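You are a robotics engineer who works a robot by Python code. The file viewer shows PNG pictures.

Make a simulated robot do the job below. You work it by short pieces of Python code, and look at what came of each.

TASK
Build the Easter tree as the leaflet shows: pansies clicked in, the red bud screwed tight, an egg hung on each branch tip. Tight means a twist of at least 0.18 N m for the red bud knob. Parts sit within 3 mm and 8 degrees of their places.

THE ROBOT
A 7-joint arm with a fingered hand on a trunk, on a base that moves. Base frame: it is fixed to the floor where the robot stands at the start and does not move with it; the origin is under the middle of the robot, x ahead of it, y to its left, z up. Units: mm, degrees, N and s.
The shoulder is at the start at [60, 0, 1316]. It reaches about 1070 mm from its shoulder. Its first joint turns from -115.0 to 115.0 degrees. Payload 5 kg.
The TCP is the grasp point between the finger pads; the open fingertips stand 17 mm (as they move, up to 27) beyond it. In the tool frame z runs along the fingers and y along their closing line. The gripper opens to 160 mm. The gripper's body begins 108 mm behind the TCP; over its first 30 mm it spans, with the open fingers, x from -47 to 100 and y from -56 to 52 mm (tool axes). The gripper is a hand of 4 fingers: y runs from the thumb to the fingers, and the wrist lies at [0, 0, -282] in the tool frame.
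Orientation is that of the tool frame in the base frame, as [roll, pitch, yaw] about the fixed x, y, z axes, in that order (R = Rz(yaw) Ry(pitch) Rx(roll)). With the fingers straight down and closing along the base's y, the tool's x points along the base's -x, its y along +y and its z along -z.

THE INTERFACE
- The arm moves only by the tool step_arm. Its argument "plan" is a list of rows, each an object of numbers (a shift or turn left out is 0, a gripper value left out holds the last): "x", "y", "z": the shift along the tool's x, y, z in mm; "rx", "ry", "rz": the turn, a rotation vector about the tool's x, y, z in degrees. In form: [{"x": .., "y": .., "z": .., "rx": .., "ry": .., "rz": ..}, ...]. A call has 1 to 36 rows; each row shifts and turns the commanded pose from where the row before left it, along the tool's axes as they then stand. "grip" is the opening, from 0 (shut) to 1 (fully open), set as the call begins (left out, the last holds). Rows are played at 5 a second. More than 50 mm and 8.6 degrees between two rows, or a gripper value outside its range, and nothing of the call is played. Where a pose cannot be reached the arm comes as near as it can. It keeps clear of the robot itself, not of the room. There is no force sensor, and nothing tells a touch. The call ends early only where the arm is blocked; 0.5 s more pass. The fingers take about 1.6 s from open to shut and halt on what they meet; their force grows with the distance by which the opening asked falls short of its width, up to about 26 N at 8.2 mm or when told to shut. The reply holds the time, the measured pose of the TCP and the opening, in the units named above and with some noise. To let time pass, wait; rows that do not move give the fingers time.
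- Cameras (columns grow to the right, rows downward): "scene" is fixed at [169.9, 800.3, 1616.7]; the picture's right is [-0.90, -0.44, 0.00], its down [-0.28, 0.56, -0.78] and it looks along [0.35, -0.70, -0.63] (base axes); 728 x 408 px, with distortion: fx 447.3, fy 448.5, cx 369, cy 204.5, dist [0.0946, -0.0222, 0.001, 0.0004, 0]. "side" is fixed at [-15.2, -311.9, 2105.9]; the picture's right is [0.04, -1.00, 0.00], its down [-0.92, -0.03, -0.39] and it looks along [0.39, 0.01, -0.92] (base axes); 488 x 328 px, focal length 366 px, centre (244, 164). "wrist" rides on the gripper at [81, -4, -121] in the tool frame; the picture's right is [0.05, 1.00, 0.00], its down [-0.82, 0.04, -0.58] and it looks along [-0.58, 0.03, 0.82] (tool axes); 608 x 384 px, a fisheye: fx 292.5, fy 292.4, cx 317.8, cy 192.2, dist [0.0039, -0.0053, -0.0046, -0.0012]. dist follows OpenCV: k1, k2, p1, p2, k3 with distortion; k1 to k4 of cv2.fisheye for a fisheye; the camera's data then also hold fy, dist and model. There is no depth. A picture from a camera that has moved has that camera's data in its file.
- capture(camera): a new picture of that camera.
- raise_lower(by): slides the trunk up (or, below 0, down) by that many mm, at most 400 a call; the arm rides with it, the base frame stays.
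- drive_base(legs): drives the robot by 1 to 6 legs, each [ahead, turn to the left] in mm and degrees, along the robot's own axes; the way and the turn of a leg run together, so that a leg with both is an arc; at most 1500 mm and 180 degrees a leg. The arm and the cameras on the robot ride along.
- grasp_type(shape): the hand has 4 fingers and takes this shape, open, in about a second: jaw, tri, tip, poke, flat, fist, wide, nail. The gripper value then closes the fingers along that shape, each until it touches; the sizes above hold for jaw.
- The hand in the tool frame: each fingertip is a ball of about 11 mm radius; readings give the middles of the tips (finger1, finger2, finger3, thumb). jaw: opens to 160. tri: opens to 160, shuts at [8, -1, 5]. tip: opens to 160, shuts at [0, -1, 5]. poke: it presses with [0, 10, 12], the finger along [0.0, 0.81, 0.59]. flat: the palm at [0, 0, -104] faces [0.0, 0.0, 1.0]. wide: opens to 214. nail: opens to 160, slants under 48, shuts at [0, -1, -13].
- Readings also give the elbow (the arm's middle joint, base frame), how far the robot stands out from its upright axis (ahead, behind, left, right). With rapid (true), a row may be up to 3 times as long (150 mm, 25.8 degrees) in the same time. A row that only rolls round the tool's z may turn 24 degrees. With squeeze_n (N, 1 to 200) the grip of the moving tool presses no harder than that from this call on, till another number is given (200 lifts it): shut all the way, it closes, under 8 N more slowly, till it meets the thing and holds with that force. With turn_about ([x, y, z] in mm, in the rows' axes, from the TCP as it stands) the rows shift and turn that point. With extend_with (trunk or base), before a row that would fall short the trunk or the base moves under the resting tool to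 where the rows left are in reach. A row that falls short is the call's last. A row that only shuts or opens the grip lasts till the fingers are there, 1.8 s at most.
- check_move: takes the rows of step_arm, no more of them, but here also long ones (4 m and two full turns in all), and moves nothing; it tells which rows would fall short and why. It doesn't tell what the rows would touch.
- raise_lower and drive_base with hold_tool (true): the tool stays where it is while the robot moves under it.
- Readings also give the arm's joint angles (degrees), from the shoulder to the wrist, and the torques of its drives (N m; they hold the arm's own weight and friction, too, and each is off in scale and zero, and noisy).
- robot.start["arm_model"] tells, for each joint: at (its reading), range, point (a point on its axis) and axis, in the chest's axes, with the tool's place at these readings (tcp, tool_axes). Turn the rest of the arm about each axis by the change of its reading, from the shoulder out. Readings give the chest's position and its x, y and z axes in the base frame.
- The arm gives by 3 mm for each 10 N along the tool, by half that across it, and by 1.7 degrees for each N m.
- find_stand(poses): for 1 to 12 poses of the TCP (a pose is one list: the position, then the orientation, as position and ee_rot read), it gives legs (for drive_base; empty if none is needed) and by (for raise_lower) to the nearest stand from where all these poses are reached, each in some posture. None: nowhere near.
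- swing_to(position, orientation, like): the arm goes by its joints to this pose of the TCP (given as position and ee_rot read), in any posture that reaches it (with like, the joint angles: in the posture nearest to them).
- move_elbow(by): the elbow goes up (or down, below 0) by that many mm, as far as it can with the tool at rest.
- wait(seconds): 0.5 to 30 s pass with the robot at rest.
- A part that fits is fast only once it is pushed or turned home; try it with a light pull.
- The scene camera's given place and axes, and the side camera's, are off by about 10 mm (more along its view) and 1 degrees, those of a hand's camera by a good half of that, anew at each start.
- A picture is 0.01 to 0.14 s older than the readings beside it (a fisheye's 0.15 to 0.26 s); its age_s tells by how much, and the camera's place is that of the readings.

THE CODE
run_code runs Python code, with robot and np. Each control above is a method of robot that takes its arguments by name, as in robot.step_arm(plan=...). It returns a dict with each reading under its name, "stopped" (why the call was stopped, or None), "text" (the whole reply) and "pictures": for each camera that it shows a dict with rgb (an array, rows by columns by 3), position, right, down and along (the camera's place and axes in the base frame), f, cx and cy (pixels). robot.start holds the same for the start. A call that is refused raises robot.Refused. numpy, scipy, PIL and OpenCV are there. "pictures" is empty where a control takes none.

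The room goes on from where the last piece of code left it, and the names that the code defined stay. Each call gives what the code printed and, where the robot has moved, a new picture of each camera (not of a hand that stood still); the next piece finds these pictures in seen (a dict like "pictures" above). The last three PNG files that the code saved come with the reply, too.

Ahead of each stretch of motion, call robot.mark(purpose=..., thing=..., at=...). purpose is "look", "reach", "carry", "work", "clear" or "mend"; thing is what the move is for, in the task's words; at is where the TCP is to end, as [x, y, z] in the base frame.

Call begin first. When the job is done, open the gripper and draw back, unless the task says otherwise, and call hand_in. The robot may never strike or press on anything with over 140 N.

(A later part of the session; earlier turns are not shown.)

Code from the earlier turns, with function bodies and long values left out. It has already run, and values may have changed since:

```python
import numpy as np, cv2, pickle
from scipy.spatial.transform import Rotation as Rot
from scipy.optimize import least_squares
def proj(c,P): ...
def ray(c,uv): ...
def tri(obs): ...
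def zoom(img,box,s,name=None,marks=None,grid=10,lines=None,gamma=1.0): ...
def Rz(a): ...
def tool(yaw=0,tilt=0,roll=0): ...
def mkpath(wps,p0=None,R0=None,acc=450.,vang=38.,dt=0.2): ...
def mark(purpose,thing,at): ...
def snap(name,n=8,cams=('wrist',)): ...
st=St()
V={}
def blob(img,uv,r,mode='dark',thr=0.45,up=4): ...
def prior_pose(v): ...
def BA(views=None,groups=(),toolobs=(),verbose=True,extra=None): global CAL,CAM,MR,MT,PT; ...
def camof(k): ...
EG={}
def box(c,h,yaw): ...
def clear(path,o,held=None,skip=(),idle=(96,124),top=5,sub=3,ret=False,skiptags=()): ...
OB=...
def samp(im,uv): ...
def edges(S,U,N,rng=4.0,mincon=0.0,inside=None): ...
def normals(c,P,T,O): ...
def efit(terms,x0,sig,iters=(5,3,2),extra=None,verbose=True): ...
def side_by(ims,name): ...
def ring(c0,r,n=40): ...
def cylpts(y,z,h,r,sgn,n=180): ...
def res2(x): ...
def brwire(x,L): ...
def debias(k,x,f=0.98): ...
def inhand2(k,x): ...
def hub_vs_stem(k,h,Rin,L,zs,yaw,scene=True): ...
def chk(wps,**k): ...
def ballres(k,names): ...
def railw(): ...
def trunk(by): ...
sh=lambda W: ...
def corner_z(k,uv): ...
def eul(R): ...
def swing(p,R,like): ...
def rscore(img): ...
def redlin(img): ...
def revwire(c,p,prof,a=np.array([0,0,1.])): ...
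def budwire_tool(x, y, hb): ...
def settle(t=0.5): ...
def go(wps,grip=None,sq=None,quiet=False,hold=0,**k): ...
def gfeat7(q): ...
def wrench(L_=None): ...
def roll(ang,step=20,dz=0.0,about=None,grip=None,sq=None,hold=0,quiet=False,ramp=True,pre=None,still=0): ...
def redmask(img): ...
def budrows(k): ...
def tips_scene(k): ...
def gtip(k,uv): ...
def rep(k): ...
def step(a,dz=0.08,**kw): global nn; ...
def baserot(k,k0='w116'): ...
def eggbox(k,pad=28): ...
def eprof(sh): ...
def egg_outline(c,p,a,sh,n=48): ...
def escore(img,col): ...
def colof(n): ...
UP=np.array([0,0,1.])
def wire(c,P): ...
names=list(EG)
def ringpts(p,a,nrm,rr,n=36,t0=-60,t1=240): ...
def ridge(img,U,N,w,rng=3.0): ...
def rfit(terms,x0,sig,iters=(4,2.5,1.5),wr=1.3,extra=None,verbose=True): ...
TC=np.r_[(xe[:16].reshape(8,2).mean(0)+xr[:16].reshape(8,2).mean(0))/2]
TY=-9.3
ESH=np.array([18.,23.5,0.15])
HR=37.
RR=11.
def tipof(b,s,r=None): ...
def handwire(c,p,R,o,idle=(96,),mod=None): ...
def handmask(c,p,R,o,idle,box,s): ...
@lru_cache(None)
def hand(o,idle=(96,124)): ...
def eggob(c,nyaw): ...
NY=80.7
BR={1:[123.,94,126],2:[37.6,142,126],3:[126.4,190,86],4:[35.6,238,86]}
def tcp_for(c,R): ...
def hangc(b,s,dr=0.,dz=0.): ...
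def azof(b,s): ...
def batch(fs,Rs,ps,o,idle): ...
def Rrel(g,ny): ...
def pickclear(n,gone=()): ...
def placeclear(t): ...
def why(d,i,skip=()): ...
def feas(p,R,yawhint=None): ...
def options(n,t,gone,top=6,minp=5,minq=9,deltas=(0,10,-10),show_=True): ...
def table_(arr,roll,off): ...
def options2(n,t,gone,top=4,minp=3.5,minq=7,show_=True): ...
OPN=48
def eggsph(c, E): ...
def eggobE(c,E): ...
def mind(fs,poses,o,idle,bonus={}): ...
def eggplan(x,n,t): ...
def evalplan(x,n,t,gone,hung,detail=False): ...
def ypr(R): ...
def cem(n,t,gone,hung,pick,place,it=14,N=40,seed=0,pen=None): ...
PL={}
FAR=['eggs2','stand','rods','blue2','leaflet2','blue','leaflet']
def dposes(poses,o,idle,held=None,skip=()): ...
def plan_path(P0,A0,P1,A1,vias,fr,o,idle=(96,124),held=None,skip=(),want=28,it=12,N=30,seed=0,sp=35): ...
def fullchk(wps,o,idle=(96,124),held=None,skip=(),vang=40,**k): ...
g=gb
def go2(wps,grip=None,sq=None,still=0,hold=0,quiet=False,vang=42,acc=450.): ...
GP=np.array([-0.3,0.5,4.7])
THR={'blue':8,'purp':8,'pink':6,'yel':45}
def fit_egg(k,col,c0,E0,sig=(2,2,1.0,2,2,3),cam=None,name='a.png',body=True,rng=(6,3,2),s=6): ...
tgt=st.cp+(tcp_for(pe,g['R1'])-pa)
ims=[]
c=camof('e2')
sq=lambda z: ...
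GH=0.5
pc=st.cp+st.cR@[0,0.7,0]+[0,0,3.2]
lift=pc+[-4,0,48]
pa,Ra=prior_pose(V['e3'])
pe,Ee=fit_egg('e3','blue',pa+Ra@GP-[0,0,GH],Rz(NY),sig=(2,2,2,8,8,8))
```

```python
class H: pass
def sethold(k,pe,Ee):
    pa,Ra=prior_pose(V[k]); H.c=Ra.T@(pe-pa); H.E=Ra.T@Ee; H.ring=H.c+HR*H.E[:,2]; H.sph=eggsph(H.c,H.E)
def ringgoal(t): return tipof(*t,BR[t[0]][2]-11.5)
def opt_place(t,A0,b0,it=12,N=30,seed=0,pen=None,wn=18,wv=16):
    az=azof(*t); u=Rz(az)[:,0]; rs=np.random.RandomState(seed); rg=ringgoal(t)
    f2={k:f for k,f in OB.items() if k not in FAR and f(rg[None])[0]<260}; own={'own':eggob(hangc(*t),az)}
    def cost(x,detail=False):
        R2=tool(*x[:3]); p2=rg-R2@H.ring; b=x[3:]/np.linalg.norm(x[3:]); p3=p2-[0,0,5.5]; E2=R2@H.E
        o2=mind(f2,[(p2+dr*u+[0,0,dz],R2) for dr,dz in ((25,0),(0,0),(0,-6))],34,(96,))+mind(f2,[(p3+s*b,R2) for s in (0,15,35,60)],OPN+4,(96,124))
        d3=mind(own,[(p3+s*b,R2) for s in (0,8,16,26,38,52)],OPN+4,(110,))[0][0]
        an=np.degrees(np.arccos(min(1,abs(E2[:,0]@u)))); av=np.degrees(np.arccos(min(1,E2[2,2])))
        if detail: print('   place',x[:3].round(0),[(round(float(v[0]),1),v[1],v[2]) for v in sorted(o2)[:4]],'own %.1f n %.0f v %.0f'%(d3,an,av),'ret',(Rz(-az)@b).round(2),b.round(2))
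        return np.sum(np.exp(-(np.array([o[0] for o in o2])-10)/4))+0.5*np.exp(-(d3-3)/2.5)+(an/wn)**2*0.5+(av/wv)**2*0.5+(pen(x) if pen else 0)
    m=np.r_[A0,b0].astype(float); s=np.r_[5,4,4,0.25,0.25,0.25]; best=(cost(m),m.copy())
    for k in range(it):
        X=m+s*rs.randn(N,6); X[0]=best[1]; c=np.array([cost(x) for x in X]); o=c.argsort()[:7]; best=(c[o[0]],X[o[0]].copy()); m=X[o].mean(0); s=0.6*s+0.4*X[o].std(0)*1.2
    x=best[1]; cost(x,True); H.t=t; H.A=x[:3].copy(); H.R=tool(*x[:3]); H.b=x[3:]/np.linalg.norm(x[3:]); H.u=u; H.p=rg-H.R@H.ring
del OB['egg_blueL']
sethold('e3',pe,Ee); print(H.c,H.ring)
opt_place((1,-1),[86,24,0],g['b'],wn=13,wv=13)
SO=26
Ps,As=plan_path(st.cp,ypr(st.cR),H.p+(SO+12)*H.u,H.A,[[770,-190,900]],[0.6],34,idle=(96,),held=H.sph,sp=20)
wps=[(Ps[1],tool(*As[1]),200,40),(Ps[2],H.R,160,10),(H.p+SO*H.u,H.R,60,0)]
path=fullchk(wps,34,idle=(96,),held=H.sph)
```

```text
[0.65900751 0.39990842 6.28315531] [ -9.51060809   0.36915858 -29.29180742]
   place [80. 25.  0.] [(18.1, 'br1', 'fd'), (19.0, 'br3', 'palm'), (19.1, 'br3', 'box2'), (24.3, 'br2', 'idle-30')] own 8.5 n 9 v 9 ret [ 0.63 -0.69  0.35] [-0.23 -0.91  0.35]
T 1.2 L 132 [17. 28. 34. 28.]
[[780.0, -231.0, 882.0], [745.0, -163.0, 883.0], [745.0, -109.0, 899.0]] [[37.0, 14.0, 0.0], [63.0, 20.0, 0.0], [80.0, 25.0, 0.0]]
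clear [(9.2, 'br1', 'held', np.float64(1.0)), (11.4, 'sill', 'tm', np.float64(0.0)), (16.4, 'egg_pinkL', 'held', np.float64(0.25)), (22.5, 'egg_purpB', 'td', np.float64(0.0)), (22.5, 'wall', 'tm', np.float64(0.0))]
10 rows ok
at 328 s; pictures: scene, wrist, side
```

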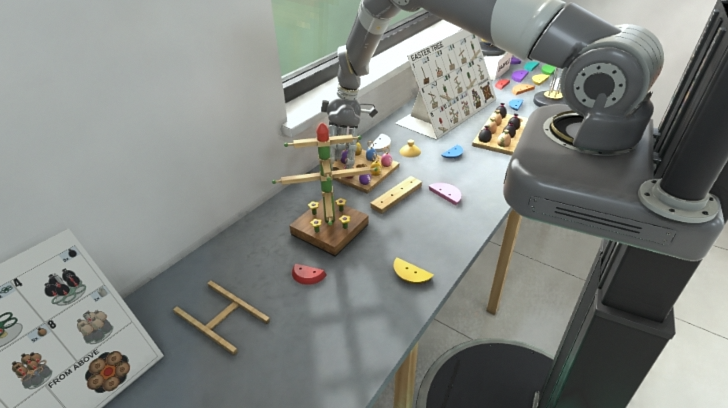

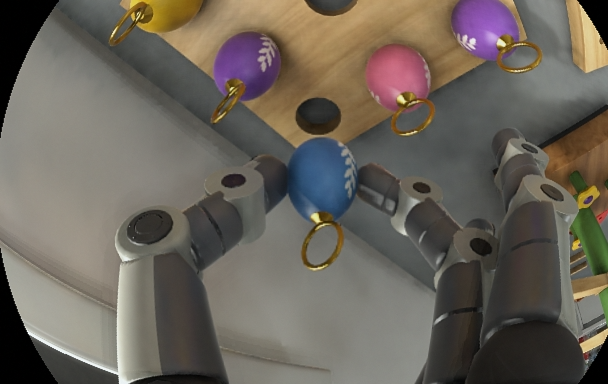

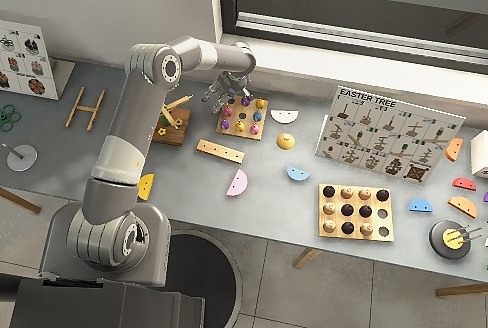

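```python
def ballfit(k,t,show_=True):
    c=camof(k); B=tipof(*t); u0=proj(c,B)[0]; rp=5*c['f']/np.linalg.norm(B-c['position']); img=V[k]['rgb'].astype(np.float32)
    S=300*(img[...,1]-0.55*img[...,0]-0.45*img[...,2])/(img.sum(-1)+60); u=blob(img,u0,rp,'green')
    def fn(x,c): return egg_outline(c,B+x,UP,[5.,5.,0.],36)
    d=ray(c,u); x0=(c['position']+d*((B-c['position'])@d))-B
    x,_=efit([(c,S,fn,0.8,2.0,lambda W:samp(S,W)>12)],x0,[1.2,1.2,1.0],iters=(3,2),verbose=False)
    u=proj(c,B+x)[0]; d=ray(c,u); W=np.diag([1/1.5**2,1/1.5**2,1/1.0**2]); lam=(d@W@(B-c['position']))/(d@W@d); Bm=c['position']+lam*d
    if show_: print('ball: px off',(u-u0).round(1),'shift',(Bm-B).round(1),'size fit',x.round(1))
    return Bm,wire(c,fn(Bm-B,c)[0])
def lineup(k,col,name='a.png'):
    pa,Ra=prior_pose(V[k]); c=camof(k); pe,Ee=fit_egg(k,col,pa+Ra@H.c,Ra@H.E,sig=(1.5,1.5,1.5,5,5,5),name=None); rc=pe+HR*Ee[:,2]
    Bm,wb=ballfit(k,H.t); u=H.u; v=np.cross(UP,u); e=rc-Bm
    print('ring from ball: out %.1f side %.1f up %.1f'%(e@u,e@v,e[2]),'n %.0f'%np.degrees(np.arccos(abs(Ee[:,0]@u))))
    wr=proj(c,ringpts(rc,Ee[:,2],Ee[:,0],RR,48,0,360)[0]); U=np.r_[wr,wb]; lo=U.min(0)-[55,85]; hi=U.max(0)+[55,35]
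    zoom(V[k]['rgb'],(lo[0],lo[1],hi[0],hi[1]),5,name,grid=20,lines=[wr,wb,wire(c,egg_outline(c,pe,Ee[:,2],ESH)[0]),proj(c,np.array([Bm-18*u,Bm+25*u]))],marks=proj(c,rc))
    H.e=e; sethold(k,pe,Ee); return e
go2(wps,hold=2)
snap('e4',6,('wrist','scene','side')); e=lineup('e4','blue')
```

```text
t 330.4 stopped None pos [738.9, -100.4, 899.2] cmd [738.4 -98.9 898.8] dp [ 0.5 -1.5  0.4] drot [0.22 0.14 0.11]
  open 32.6 tip tips [[30.2, 98.2, 4.3], [0.3, 25.5, 5.9], [-29.9, 101.4, 1.6], [-0.5, -27.6, 4.4]]
  q [15.0, 64.8, -8.1, 79.1, 27.5, 58.9, 122.8] tau [1.67, -46.88, 1.19, -6.62, 0.32, 0.95, 0.12] elbow [483.8, -103.1, 1443.5] chest [70.5, 0.1, 1314.1]
egg fit d [ 0.2 -1.2  0.6 -1.3 -0.3  0.9] pts 43 46
ball: px off [3.1 1.9] shift [-1.4  0.6  0.8] size fit [-1.4  1.5  0.5]
ring from ball: out 17.5 side -0.1 up 0.5 n 9
at 330 s; pictures: scene, wrist, side, a.png
```

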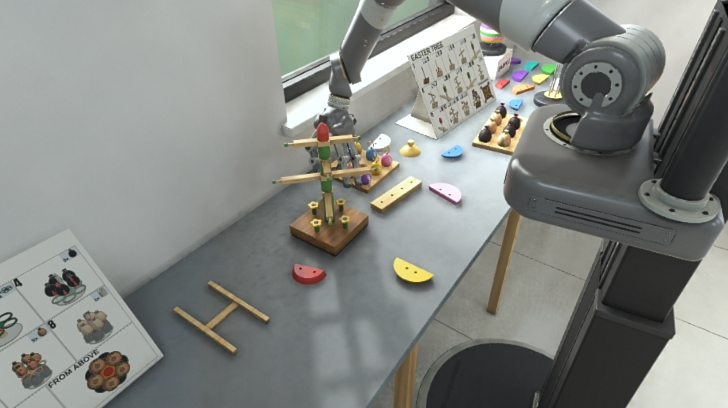

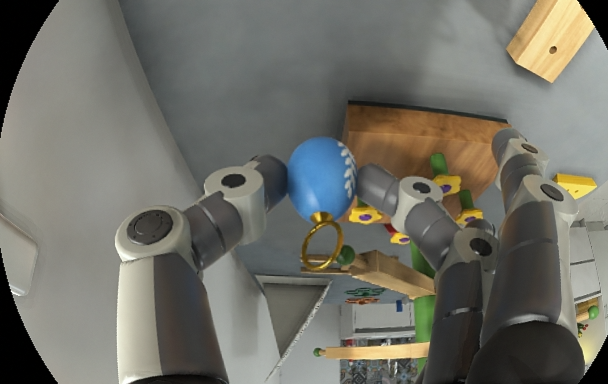

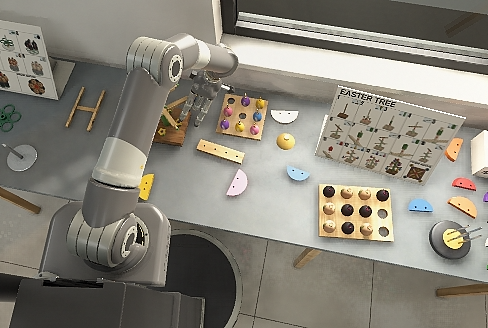

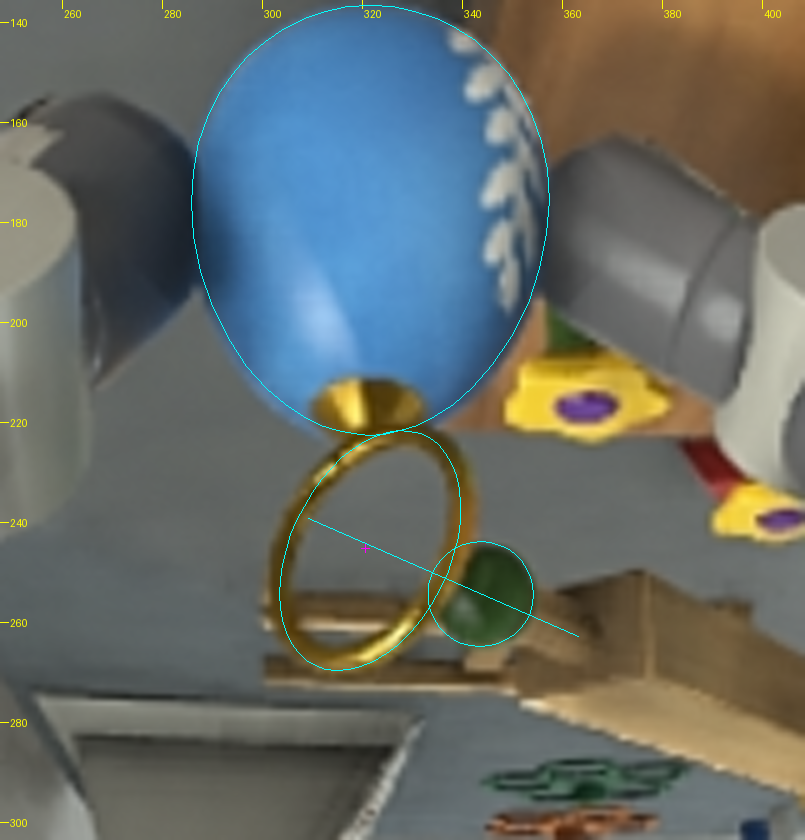

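```python
RR=11.3
def insert(e,drop=5.5):
    u=H.u; v=np.cross(UP,u); side=e@v; up=e[2]; out=e@u
    pA=st.cp-side*v-up*UP-(out-9)*u; pB=st.cp-side*v-up*UP-(out+11.5)*u; pC=pB-drop*UP
    wps=([(pA,None,50,4)] if out>11 else [])+[(pB,None,45,3),(pC,None,25,0)]
    return go2(wps,hold=2)
insert(e)
snap('e5',6,('wrist','scene','side')); e=lineup('e5','blue'); print(wrench())
```

```text
t 331.9 stopped None pos [723.1, -74.1, 893.1] cmd [722.7 -74.5 892.8] dp [0.4 0.4 0.3] drot [0.22 0.14 0.11]
  open 32.6 tip tips [[30.2, 98.2, 4.3], [0.3, 25.5, 5.9], [-29.9, 101.4, 1.6], [-0.5, -27.6, 4.4]]
  q [14.4, 62.8, -6.0, 84.6, 29.5, 53.9, 123.4] tau [1.35, -44.84, 1.8, -6.22, 0.24, 0.87, 0.14] elbow [477.2, -93.3, 1455.3] chest [70.2, 0.2, 1313.1]
egg fit d [ 0.  -0.3  0.4 -0.6  0.1  1.7] pts 44 34
ball: px off [3.1 3.7] shift [-1.1  1.1  1.2] size fit [-0.7  3.   0.5]
ring from ball: out -12.3 side 0.1 up -5.3 n 10
('F on hand', array([ 0.2, -0.4,  1. ]), 'Mz', np.float64(-0.01), 'res7', np.float64(0.02))
at 332 s; pictures: scene, wrist, side, a.png
```

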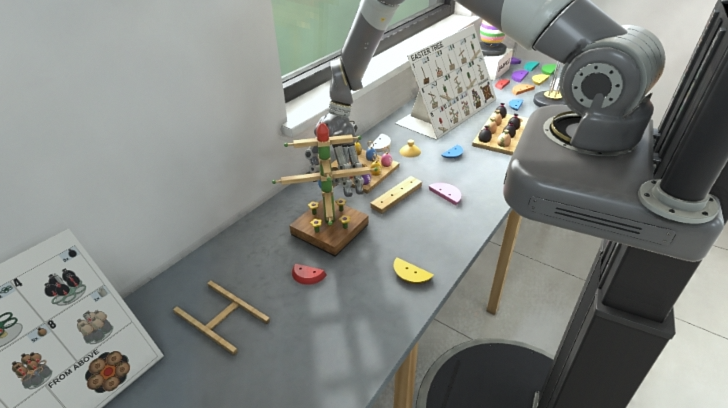

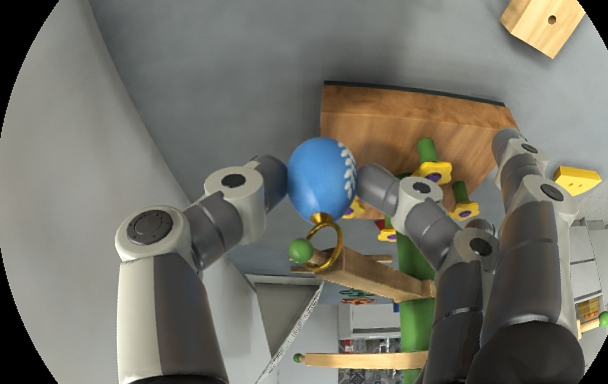

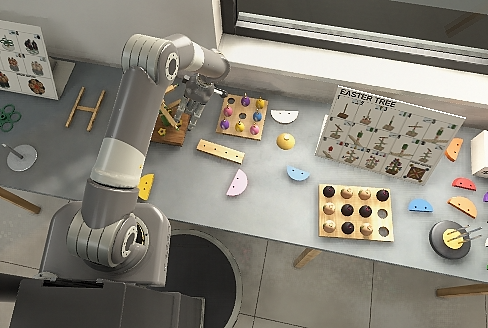

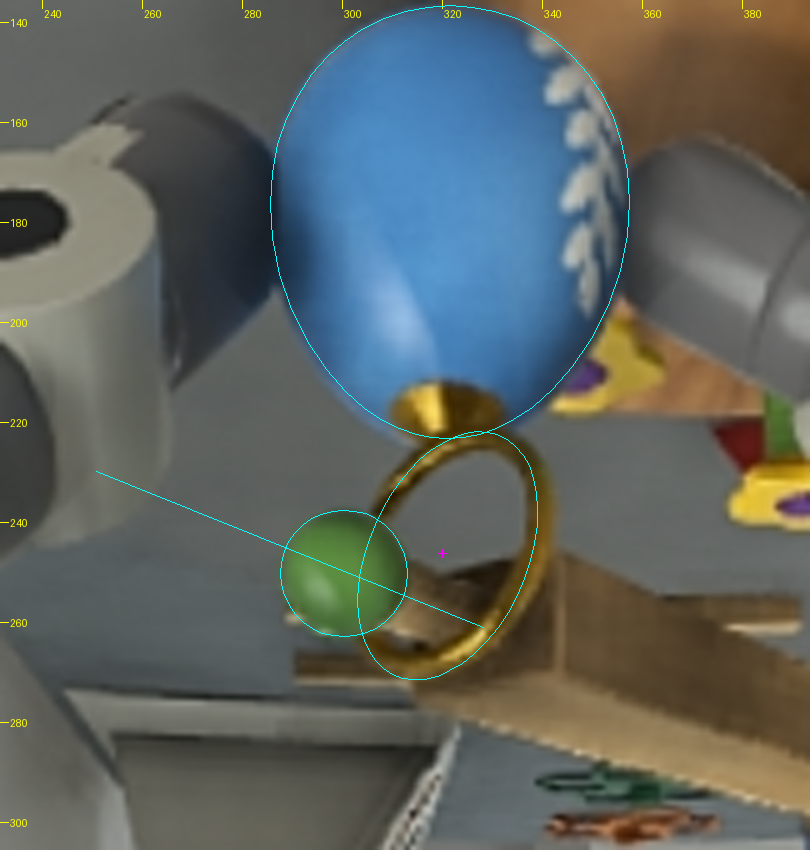

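```python
GH=1.0
OB['hung1-1']=eggob(hangc(1,-1),azof(1,-1))
_ev=evalplan
PL['yelB']=cem('yelB',(2,-1),['blueL'],[(1,-1)],(123,-20,1),(266,-34,13),it=18,seed=2)
g=eggplan(PL['yelB'],'yelB',(2,-1))
def pickreport(n,g):
    clear([(g['p1']+55*g['a'],g['R1']),(g['p1'],g['R1'])],OPN,idle=(124,),sub=14,top=8)
    clear([(g['p1'],g['R1']),(g['p1']+[0,0,80],g['R1'])],34,idle=(96,110,124),sub=14,top=6,skip=('egg_'+n,))
pickreport('yelB',g)
```

```text
yelB (2, -1) cost 5.51 pick [122. -19.   0.] appr [-0.28 -0.11] place [257. -38.   8.] dev [-7. 19. -6.] ret [0.91 0.4  0.06]
   pick [(7.1, 'blueR', 'idleP-30'), (7.7, 'purpB', 'tm'), (8.5, 'blueR', 'fd')]
   place [(16.1, 'br4', 'cam'), (16.4, 'br4', 'cam'), (16.5, 'br2', 'fd')] own 6.1 n 20 v 20
   q [ 10.  75. -23.  72.  18.  25. 105.] [ 59.  54.  32. 122.  33.  23. -65.]
clear [(4.4, 'tray', 'ttip', np.float64(1.0)), (5.0, 'egg_yelB', 'ttip', np.float64(0.14)), (8.5, 'egg_blueR', 'fd', np.float64(1.0)), (8.9, 'egg_purpB', 'tm', np.float64(1.0)), (9.8, 'sill', 'cam', np.float64(1.0)), (10.2, 'egg_pinkF', 'idle-30', np.float64(1.0)), (17.3, 'wall', 'tm', np.float64(1.0)), (18.1, 'table', 'ttip', np.float64(1.0))]
clear [(3.4, 'tray', 'idle-30', np.float64(0.0)), (5.8, 'sill', 'tm', np.float64(0.79)), (6.8, 'egg_blueR', 'idleP-30', np.float64(0.0)), (7.7, 'egg_purpB', 'tm', np.float64(0.0)), (10.2, 'egg_pinkF', 'idle-30', np.float64(0.0)), (11.2, 'table', 'idle-30', np.float64(0.0))]
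at 332 s; pictures: none, as the robot has not moved
```

```python
import inspect
f=OB['sill']; print([c.cell_contents for c in f.__closure__] if f.__closure__ else f)
f=OB['wall']; print([c.cell_contents for c in f.__closure__] if f.__closure__ else f)
def surf(f,y,z):
    xs=np.arange(700,950,0.5); d=f(np.c_[xs,np.full(len(xs),y),np.full(len(xs),z)]); i=np.argmax(d<=0); return xs[i] if d[i]<=0 else np.nan
print([(z,surf(OB['sill'],-350,z)) for z in range(920,990,5)])
ys=np.linspace(-700,100,60)
wl=lambda z,off=0,ys=ys:np.c_[898+0.165*ys-off,ys,np.full(len(ys),z)]
ys2=np.linspace(-700,-150,40)
for k,nm in (('e1','a.png'),('e4','b.png')):
    c=camof(k); Ls=[]
    for P in (wl(800),wl(935,0,ys2),wl(935,13,ys2),wl(960,13,ys2)):
        ok=((P-c['position'])@c['along'])>10; Ls.append(proj(c,P[ok]))
    zoom(V[k]['rgb'],(0,0,608,384),2,nm,grid=50,lines=Ls)
zoom(V['e5_side']['rgb'],(190,20,340,140),7,'c.png',grid=20,lines=[proj(CAM['D'],P) for P in (wl(800),wl(935,13,ys2),wl(960,13,ys2))])
```

```text
[(790, -760, 955), (30, 620, 15), -9.4]
<function <lambda> at 0x7f729107c0e0>
[(920, nan), (925, nan), (930, nan), (935, nan), (940, np.float64(827.5)), (945, np.float64(827.5)), (950, np.float64(827.5)), (955, np.float64(827.5)), (960, np.float64(827.5)), (965, np.float64(827.5)), (970, np.float64(827.5)), (975, nan), (980, nan), (985, nan)]
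at 332 s; pictures: a.png, b.png, c.png
```

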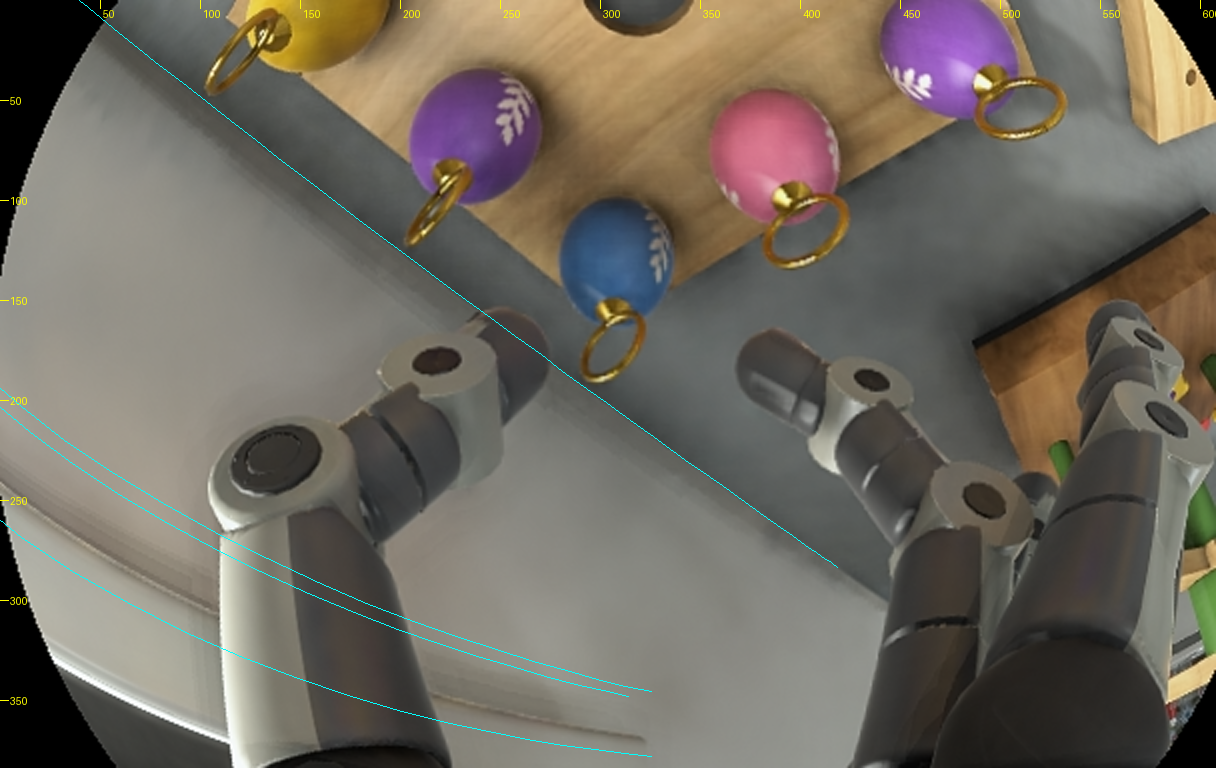

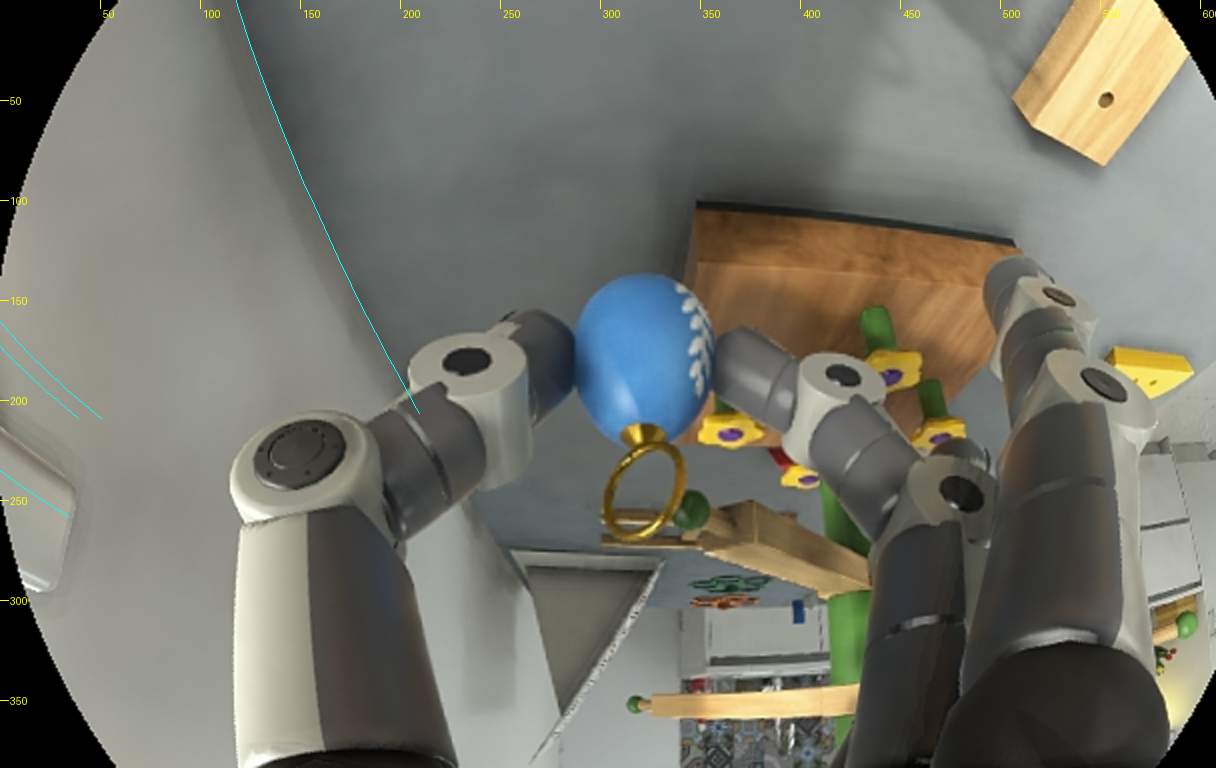

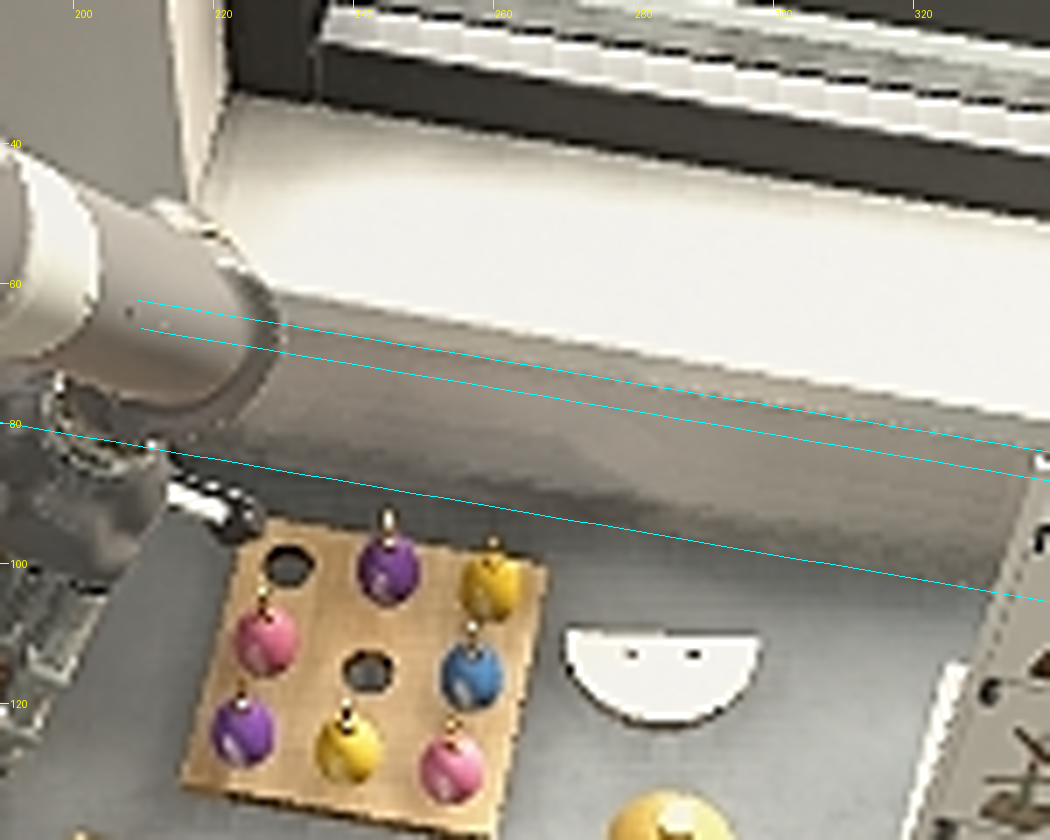

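```python
X,r_=tri([(camof('e1'),(322,369)),(camof('e4'),(37,245))]); print(X,r_,898+0.165*X[1]-X[0])
def edge_on(c,uv,off):   # ray against the plane off mm before the wall
    d=ray(c,uv); o=c['position']; lam=(898+0.165*o[1]-off-o[0])/(d[0]-0.165*d[1]); return (o+lam*d).round(0)
for off in (0,6,13,20):
    print(off,edge_on(camof('e1'),(40,269),off),edge_on(camof('e4'),(5,213),off),edge_on(camof('e4'),(20,295),off),edge_on(camof('e1'),(60,353),off),edge_on(CAM['D'],(280,69.6),off))
```

```text
[ 866.58081721 -147.66863875  952.64488781] [array([-0. ,  0.3]), array([ 0.2, -0.5])] 7.053857390590565
0 [ 842. -338.  950.] [ 870. -171.  948.] [ 874. -148.  980.] [ 846. -316.  983.] [ 829. -420.  971.]
6 [ 837. -336.  951.] [ 863. -173.  949.] [ 867. -151.  979.] [ 840. -316.  982.] [ 823. -419.  979.]
13 [ 830. -334.  953.] [ 856. -175.  950.] [ 859. -155.  979.] [ 833. -315.  982.] [ 816. -418.  988.]
20 [ 823. -332.  954.] [ 849. -178.  952.] [ 852. -159.  979.] [ 826. -314.  982.] [ 809. -417.  997.]
at 332 s; pictures: none, as the robot has not moved
```

```python
OB['sill']=box((794,-760,966),(30,620,16),-9.4)
PL['yelB']=cem('yelB',(2,-1),['blueL'],[(1,-1)],(122,-19,0),(257,-38,8),it=14,seed=3)
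g=eggplan(PL['yelB'],'yelB',(2,-1)); pickreport('yelB',g)
Pr=st.cp+55*H.b; P1=g['p1']+52*g['a']
Ps,As=plan_path(Pr,H.A,P1,PL['yelB'][:3],[[710,-220,950],[735,-330,935]],[0.4,0.95],OPN,idle=(124,),sp=18,it=14)
wr=[(Pr,None,130,0)]; clear(mkpath(wr),OPN+4,sub=3)
wps=[(Ps[1],tool(*As[1]),220,60),(Ps[2],tool(*As[2]),200,25),(P1,g['R1'],100,0)]
path=mkpath(wps,p0=Pr,R0=H.R,vang=42); print(dposes(path,OPN,(124,)).round(0),chk(wr+wps,vang=42))
```

```text
yelB (2, -1) cost 5.26 pick [123. -18.  -0.] appr [-0.03  0.07] place [254. -38.   9.] dev [-6. 20. -9.] ret [ 0.91  0.36 -0.19]
   pick [(7.7, 'blueR', 'idleP-30'), (7.8, 'purpB', 'tm'), (9.0, 'purpB', 'tm')]
   place [(16.4, 'br4', 'cam'), (16.7, 'br4', 'cam'), (16.8, 'br2', 'ftip')] own 5.5 n 22 v 21
   q [ 11.  75. -23.  71.  18.  27. 104.] [ 62.  55.  35. 124.  33.  19. -62.]
clear [(4.5, 'tray', 'ttip', np.float64(1.0)), (5.3, 'egg_yelB', 'ftip', np.float64(1.0)), (9.0, 'egg_purpB', 'tm', np.float64(1.0)), (9.1, 'egg_blueR', 'fd', np.float64(1.0)), (10.1, 'sill', 'cam', np.float64(1.0)), (11.9, 'egg_pinkF', 'idle-30', np.float64(1.0)), (17.3, 'wall', 'tm', np.float64(1.0)), (18.2, 'table', 'ttip', np.float64(1.0))]
clear [(4.2, 'tray', 'idle-30', np.float64(0.0)), (7.3, 'egg_blueR', 'idleP-30', np.float64(0.0)), (7.8, 'egg_purpB', 'tm', np.float64(0.0)), (9.8, 'sill', 'tm', np.float64(0.86)), (11.5, 'table', 'idle-30', np.float64(0.0)), (11.9, 'egg_pinkF', 'idle-30', np.float64(0.0))]
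T 1.8 L 265 [40. 46. 30. 37. 40. 35. 31. 25. 17.]
[[710.0, -124.0, 912.0], [720.0, -241.0, 929.0], [735.0, -337.0, 926.0], [764.0, -344.0, 887.0]] [[80.0, 25.0, 0.0], [101.0, 4.0, 0.0], [118.0, -14.0, -0.0], [123.0, -18.0, -0.0]]
clear [(6.4, 'hung1-1', 'ttip', np.float64(0.25)), (16.2, 'br3', 'box2', np.float64(0.0)), (22.6, 'br2', 'idle-30', np.float64(0.0)), (22.7, 'br1', 'td', np.float64(0.5)), (24.6, 'panhE', 'fd', np.float64(0.0))]
[27. 32. 48. 38. 30. 40. 41. 33. 29. 21. 15. 14.] ok
at 332 s; pictures: scene, wrist, side
```

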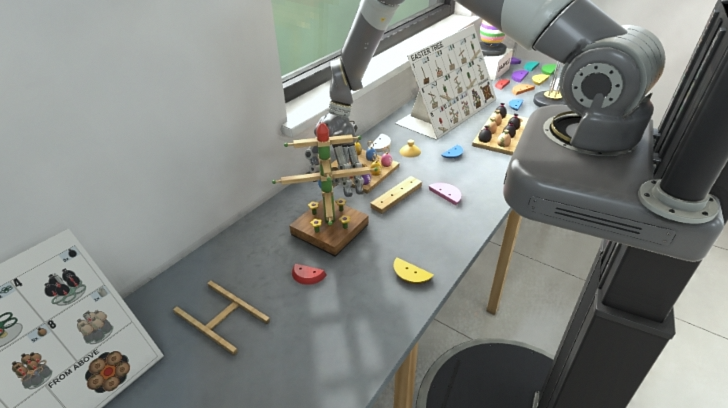

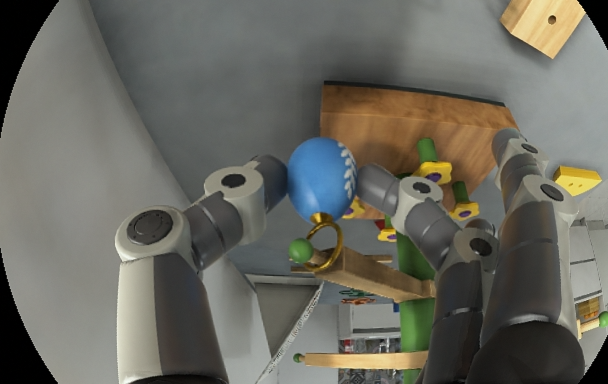

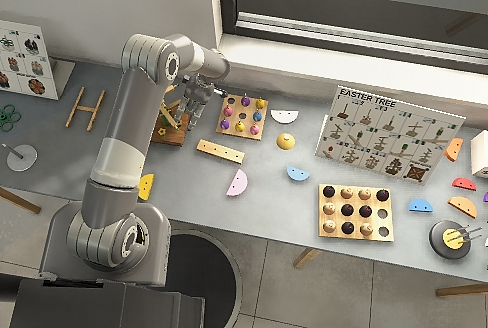

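```python
mark('clear','blue egg',Pr)
go2(wr,grip=(OPN+4)/160,still=3,hold=1)
snap('e6',2,('wrist','scene','side'))
c=camof('e6'); t=(1,-1)
zoom(V['e6']['rgb'],(220,110,440,330),4.5,'a.png',grid=20,lines=[wire(c,egg_outline(c,hangc(*t),UP,ESH)[0]),proj(c,ringpts(hangc(*t)+[0,0,HR],UP,H.u,RR)[0])])
```

```text
t 334.7 stopped None pos [709.4, -125.4, 913.0] cmd [ 709.9 -124.3  912.3] dp [-0.5 -1.1  0.7] drot [0.22 0.14 0.11]
  open 51.7 tip tips [[29.6, 125.4, -15.3], [0.0, 35.9, 6.4], [-29.4, 124.1, -13.6], [1.2, -38.9, 4.7]]
  q [18.2, 61.3, -7.6, 84.2, 26.6, 58.3, 119.8] tau [1.3, -45.54, 0.8, -6.67, 0.23, 0.92, 0.17] elbow [467.5, -116.7, 1468.2] chest [70.4, 0.3, 1313.1]
at 335 s; pictures: scene, wrist, side, a.png
```

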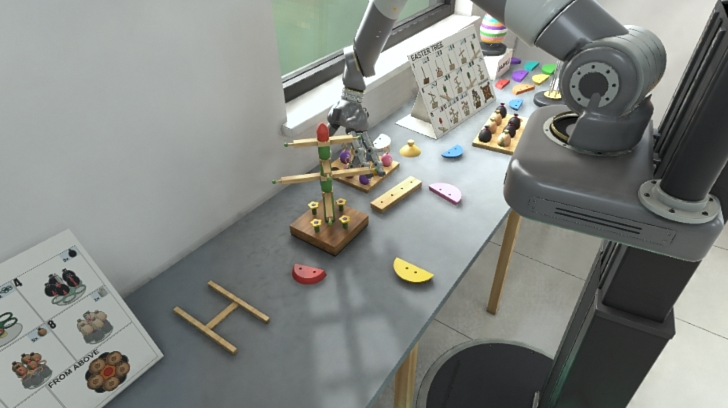

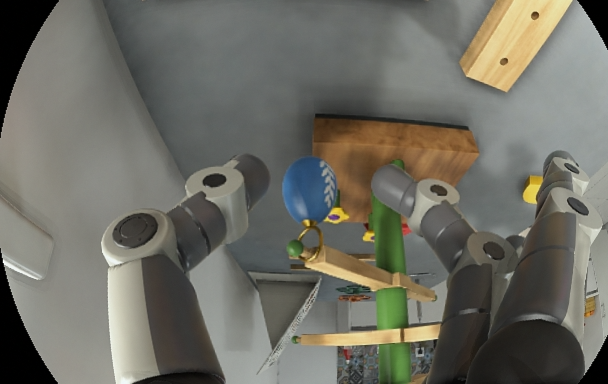

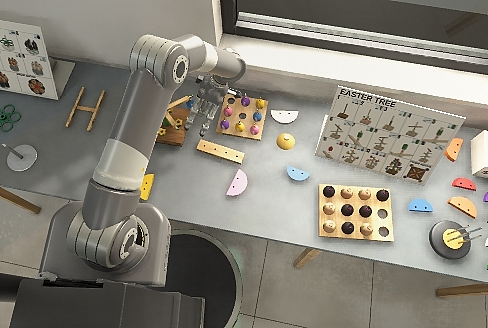

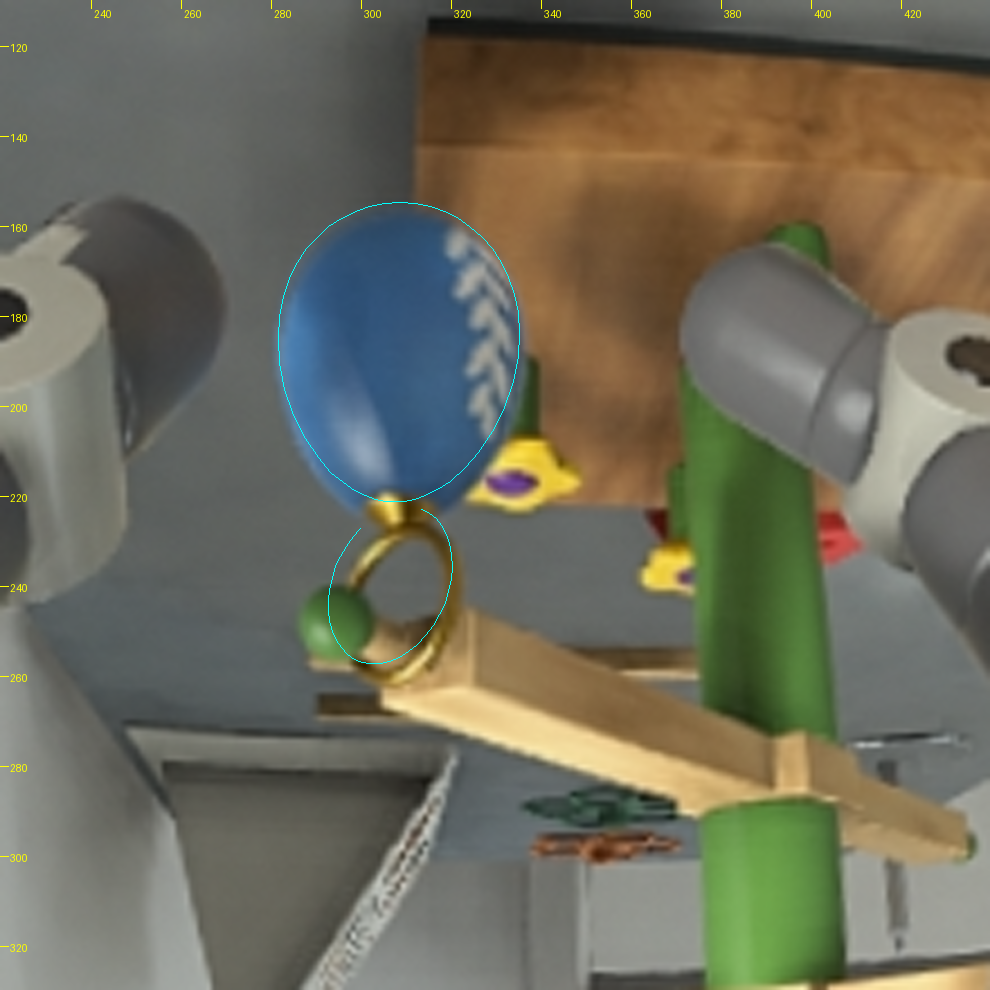

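```python
def eggview(k,name='b.png',s=2.6):
    c=camof(k); ns=[n for n in names if 'egg_'+n in OB and ((EG[n]-c['position'])@c['along'])>20]
    zoom(V[k]['rgb'],(0,0,608,330),s,name,grid=20,gamma=0.8,lines=[wire(c,egg_outline(c,EG[n],UP,ESH)[0]) for n in ns]+[proj(c,ringpts(EG[n]+[0,0,HR],UP,Rz(NY)[:,0],RR)[0]) for n in ns])
mark('reach','yellow egg',g['p1'])
go2(wps,grip=OPN/160,hold=2)
snap('e7',6); pe,Ee=fit_egg('e7','yel',EG['yelB'],Rz(NY)); eggview('e7'); print(wrench())
```

```text
t 338.0 stopped None pos [763.5, -341.7, 886.4] cmd [ 764.  -343.7  887.3] dp [-0.5  2.  -0.9] drot [-0.05  0.05  0.09]
  open 48.0 tip tips [[30.2, 122.6, -12.9], [0.0, 34.4, 5.6], [-30.3, 121.3, -12.2], [0.1, -35.7, 4.0]]
  q [12.6, 67.6, -19.3, 75.6, 8.4, 28.0, 109.0] tau [1.41, -49.27, -3.01, -6.82, -0.07, -0.58, 0.12] elbow [489.6, -92.9, 1430.3] chest [68.4, 0.8, 1313.6]
egg fit d [ 0.9 -0.9 -1.1  0.2 -0.   1.6] pts 52 39
('F on hand', array([-0.1, -0.1,  0.3]), 'Mz', np.float64(-0.01), 'res7', np.float64(0.01))
at 338 s; pictures: scene, wrist, side, a.png, b.png
```

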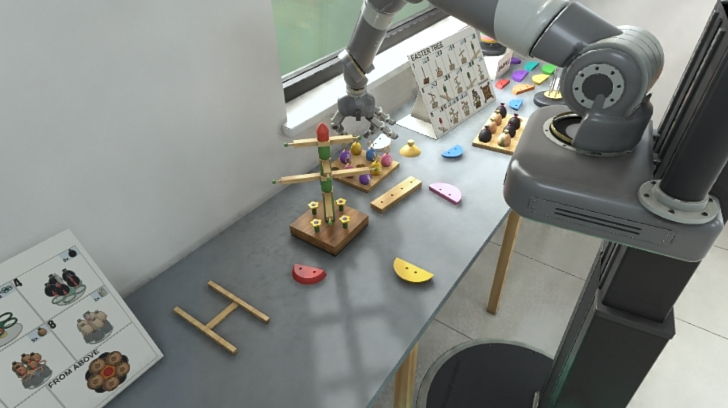

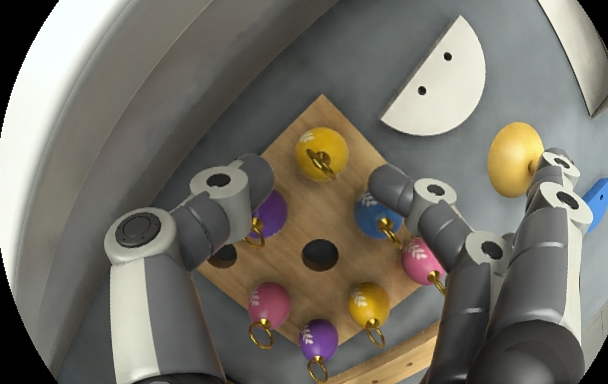

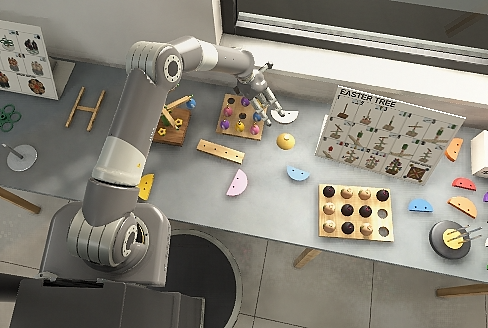

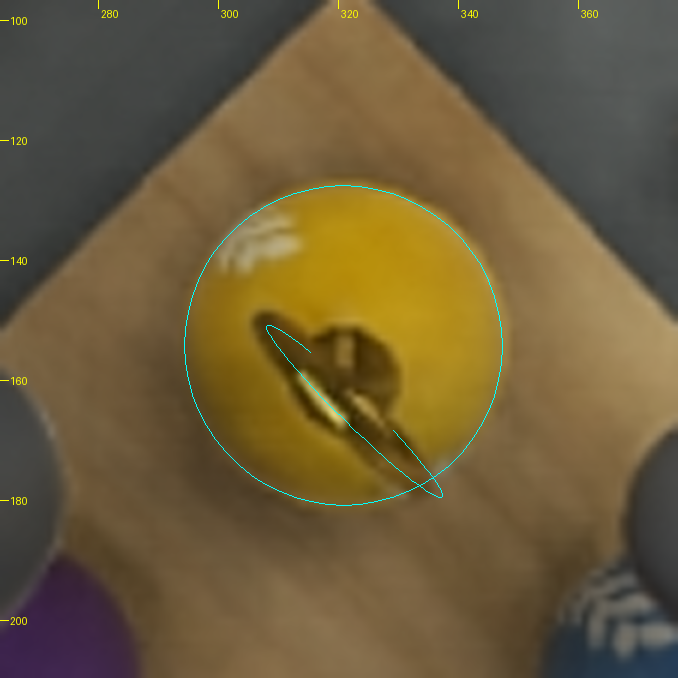

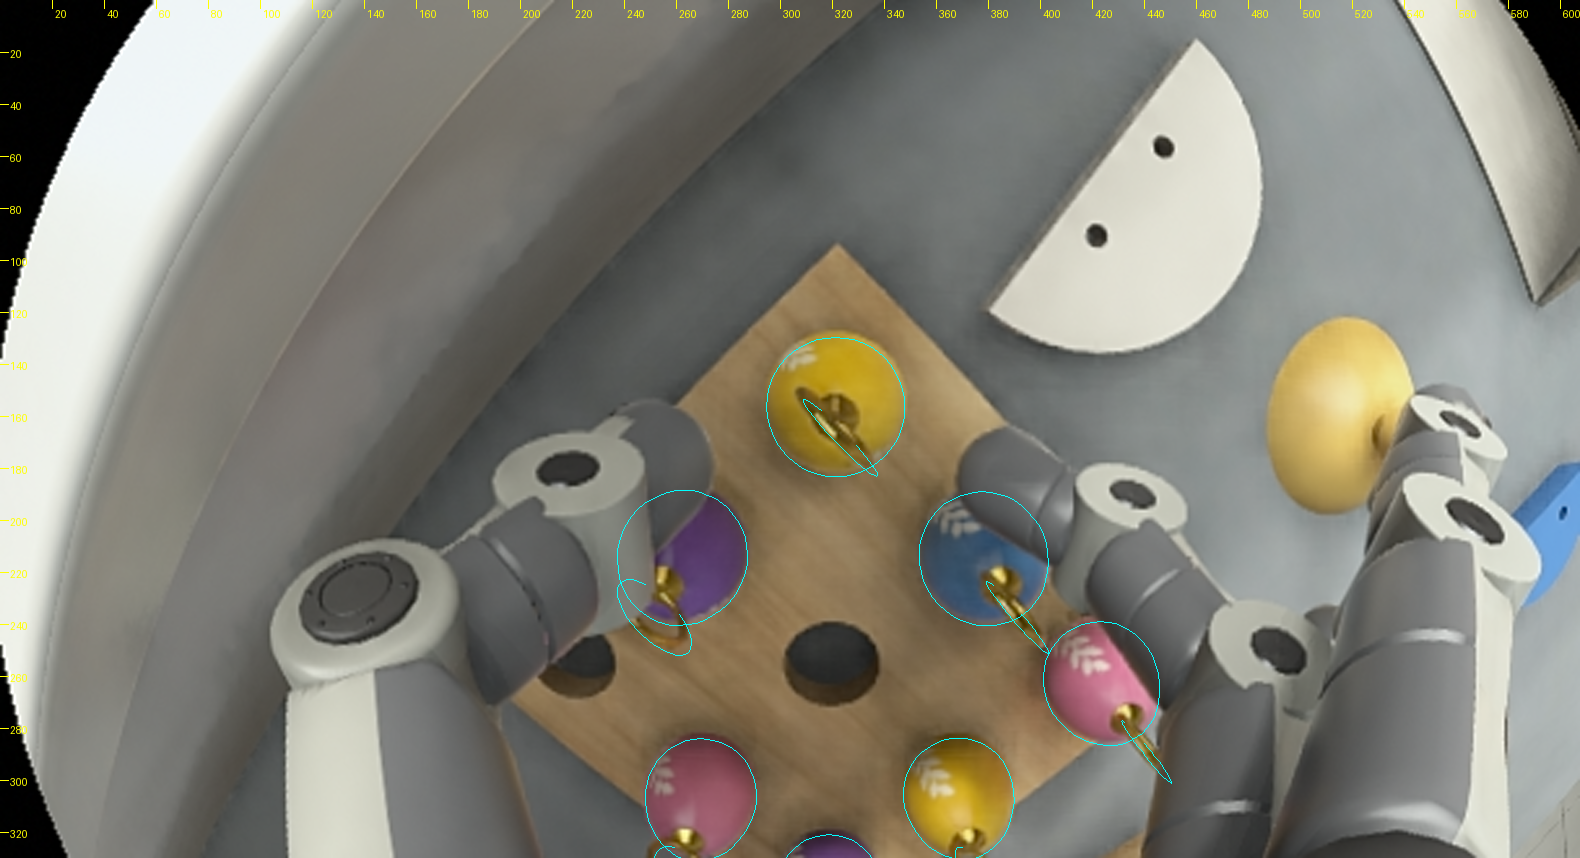

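```python
def descend(k,n,g,pe,k2,v=80):
    pa,Ra=prior_pose(V[k]); c=camof(k); d=pe-c['position']; pe2=c['position']+d*(EG[n][2]-c['position'][2])/d[2]; pe2=0.5*(pe2+np.r_[pe[:2],EG[n][2]])
    tgt=st.cp+(tcp_for(pe2,g['R1'])-pa); tgt[2]=g['p1'][2]+0.5*(st.cp[2]-pa[2]); print('target',tgt.round(1),'planned',g['p1'].round(1))
    go2([(tgt,g['R1'],v,0)],hold=2)
    snap(k2,4); pe,Ee=fit_egg(k2,colof(n),EG[n],Rz(NY),sig=(2,2,0.4,1,1,2)); pa,Ra=prior_pose(V[k2])
    off=pe+[0,0,GH]-(pa+Ra@GP); print('egg off the pinch: base',off.round(1),'tool',(Ra.T@off).round(1),wrench()); return off
off=descend('e7','yelB',g,pe,'e8',v=70); eggview('e8')
```

```text
target [ 767.1 -349.   835.5] planned [ 765.5 -347.6  835.3]
t 339.5 stopped None pos [766.4, -348.5, 835.7] cmd [ 767.1 -349.   835.5] dp [-0.7  0.5  0.2] drot [ 0.04  0.1  -0.11]
  open 48.0 tip tips [[30.2, 122.6, -12.9], [0.0, 34.4, 5.6], [-30.3, 121.3, -12.2], [0.1, -35.7, 4.0]]
  q [13.7, 74.3, -18.9, 70.3, 9.9, 26.4, 109.5] tau [1.52, -48.61, -3.79, -6.93, -0.22, -0.4, 0.1] elbow [497.7, -103.1, 1385.0] chest [68.5, 0.7, 1313.6]
egg fit d [ 0.7 -0.8 -0.3  0.7  0.3  0.6] pts 53 35
egg off the pinch: base [-0.2  0.5 -0.9] tool [-0.8 -0.1  0.7] ('F on hand', array([0.4, 0.2, 0.4]), 'Mz', np.float64(-0.06), 'res7', np.float64(-0.01))
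at 339 s; pictures: scene, wrist, side, a.png, b.png
```

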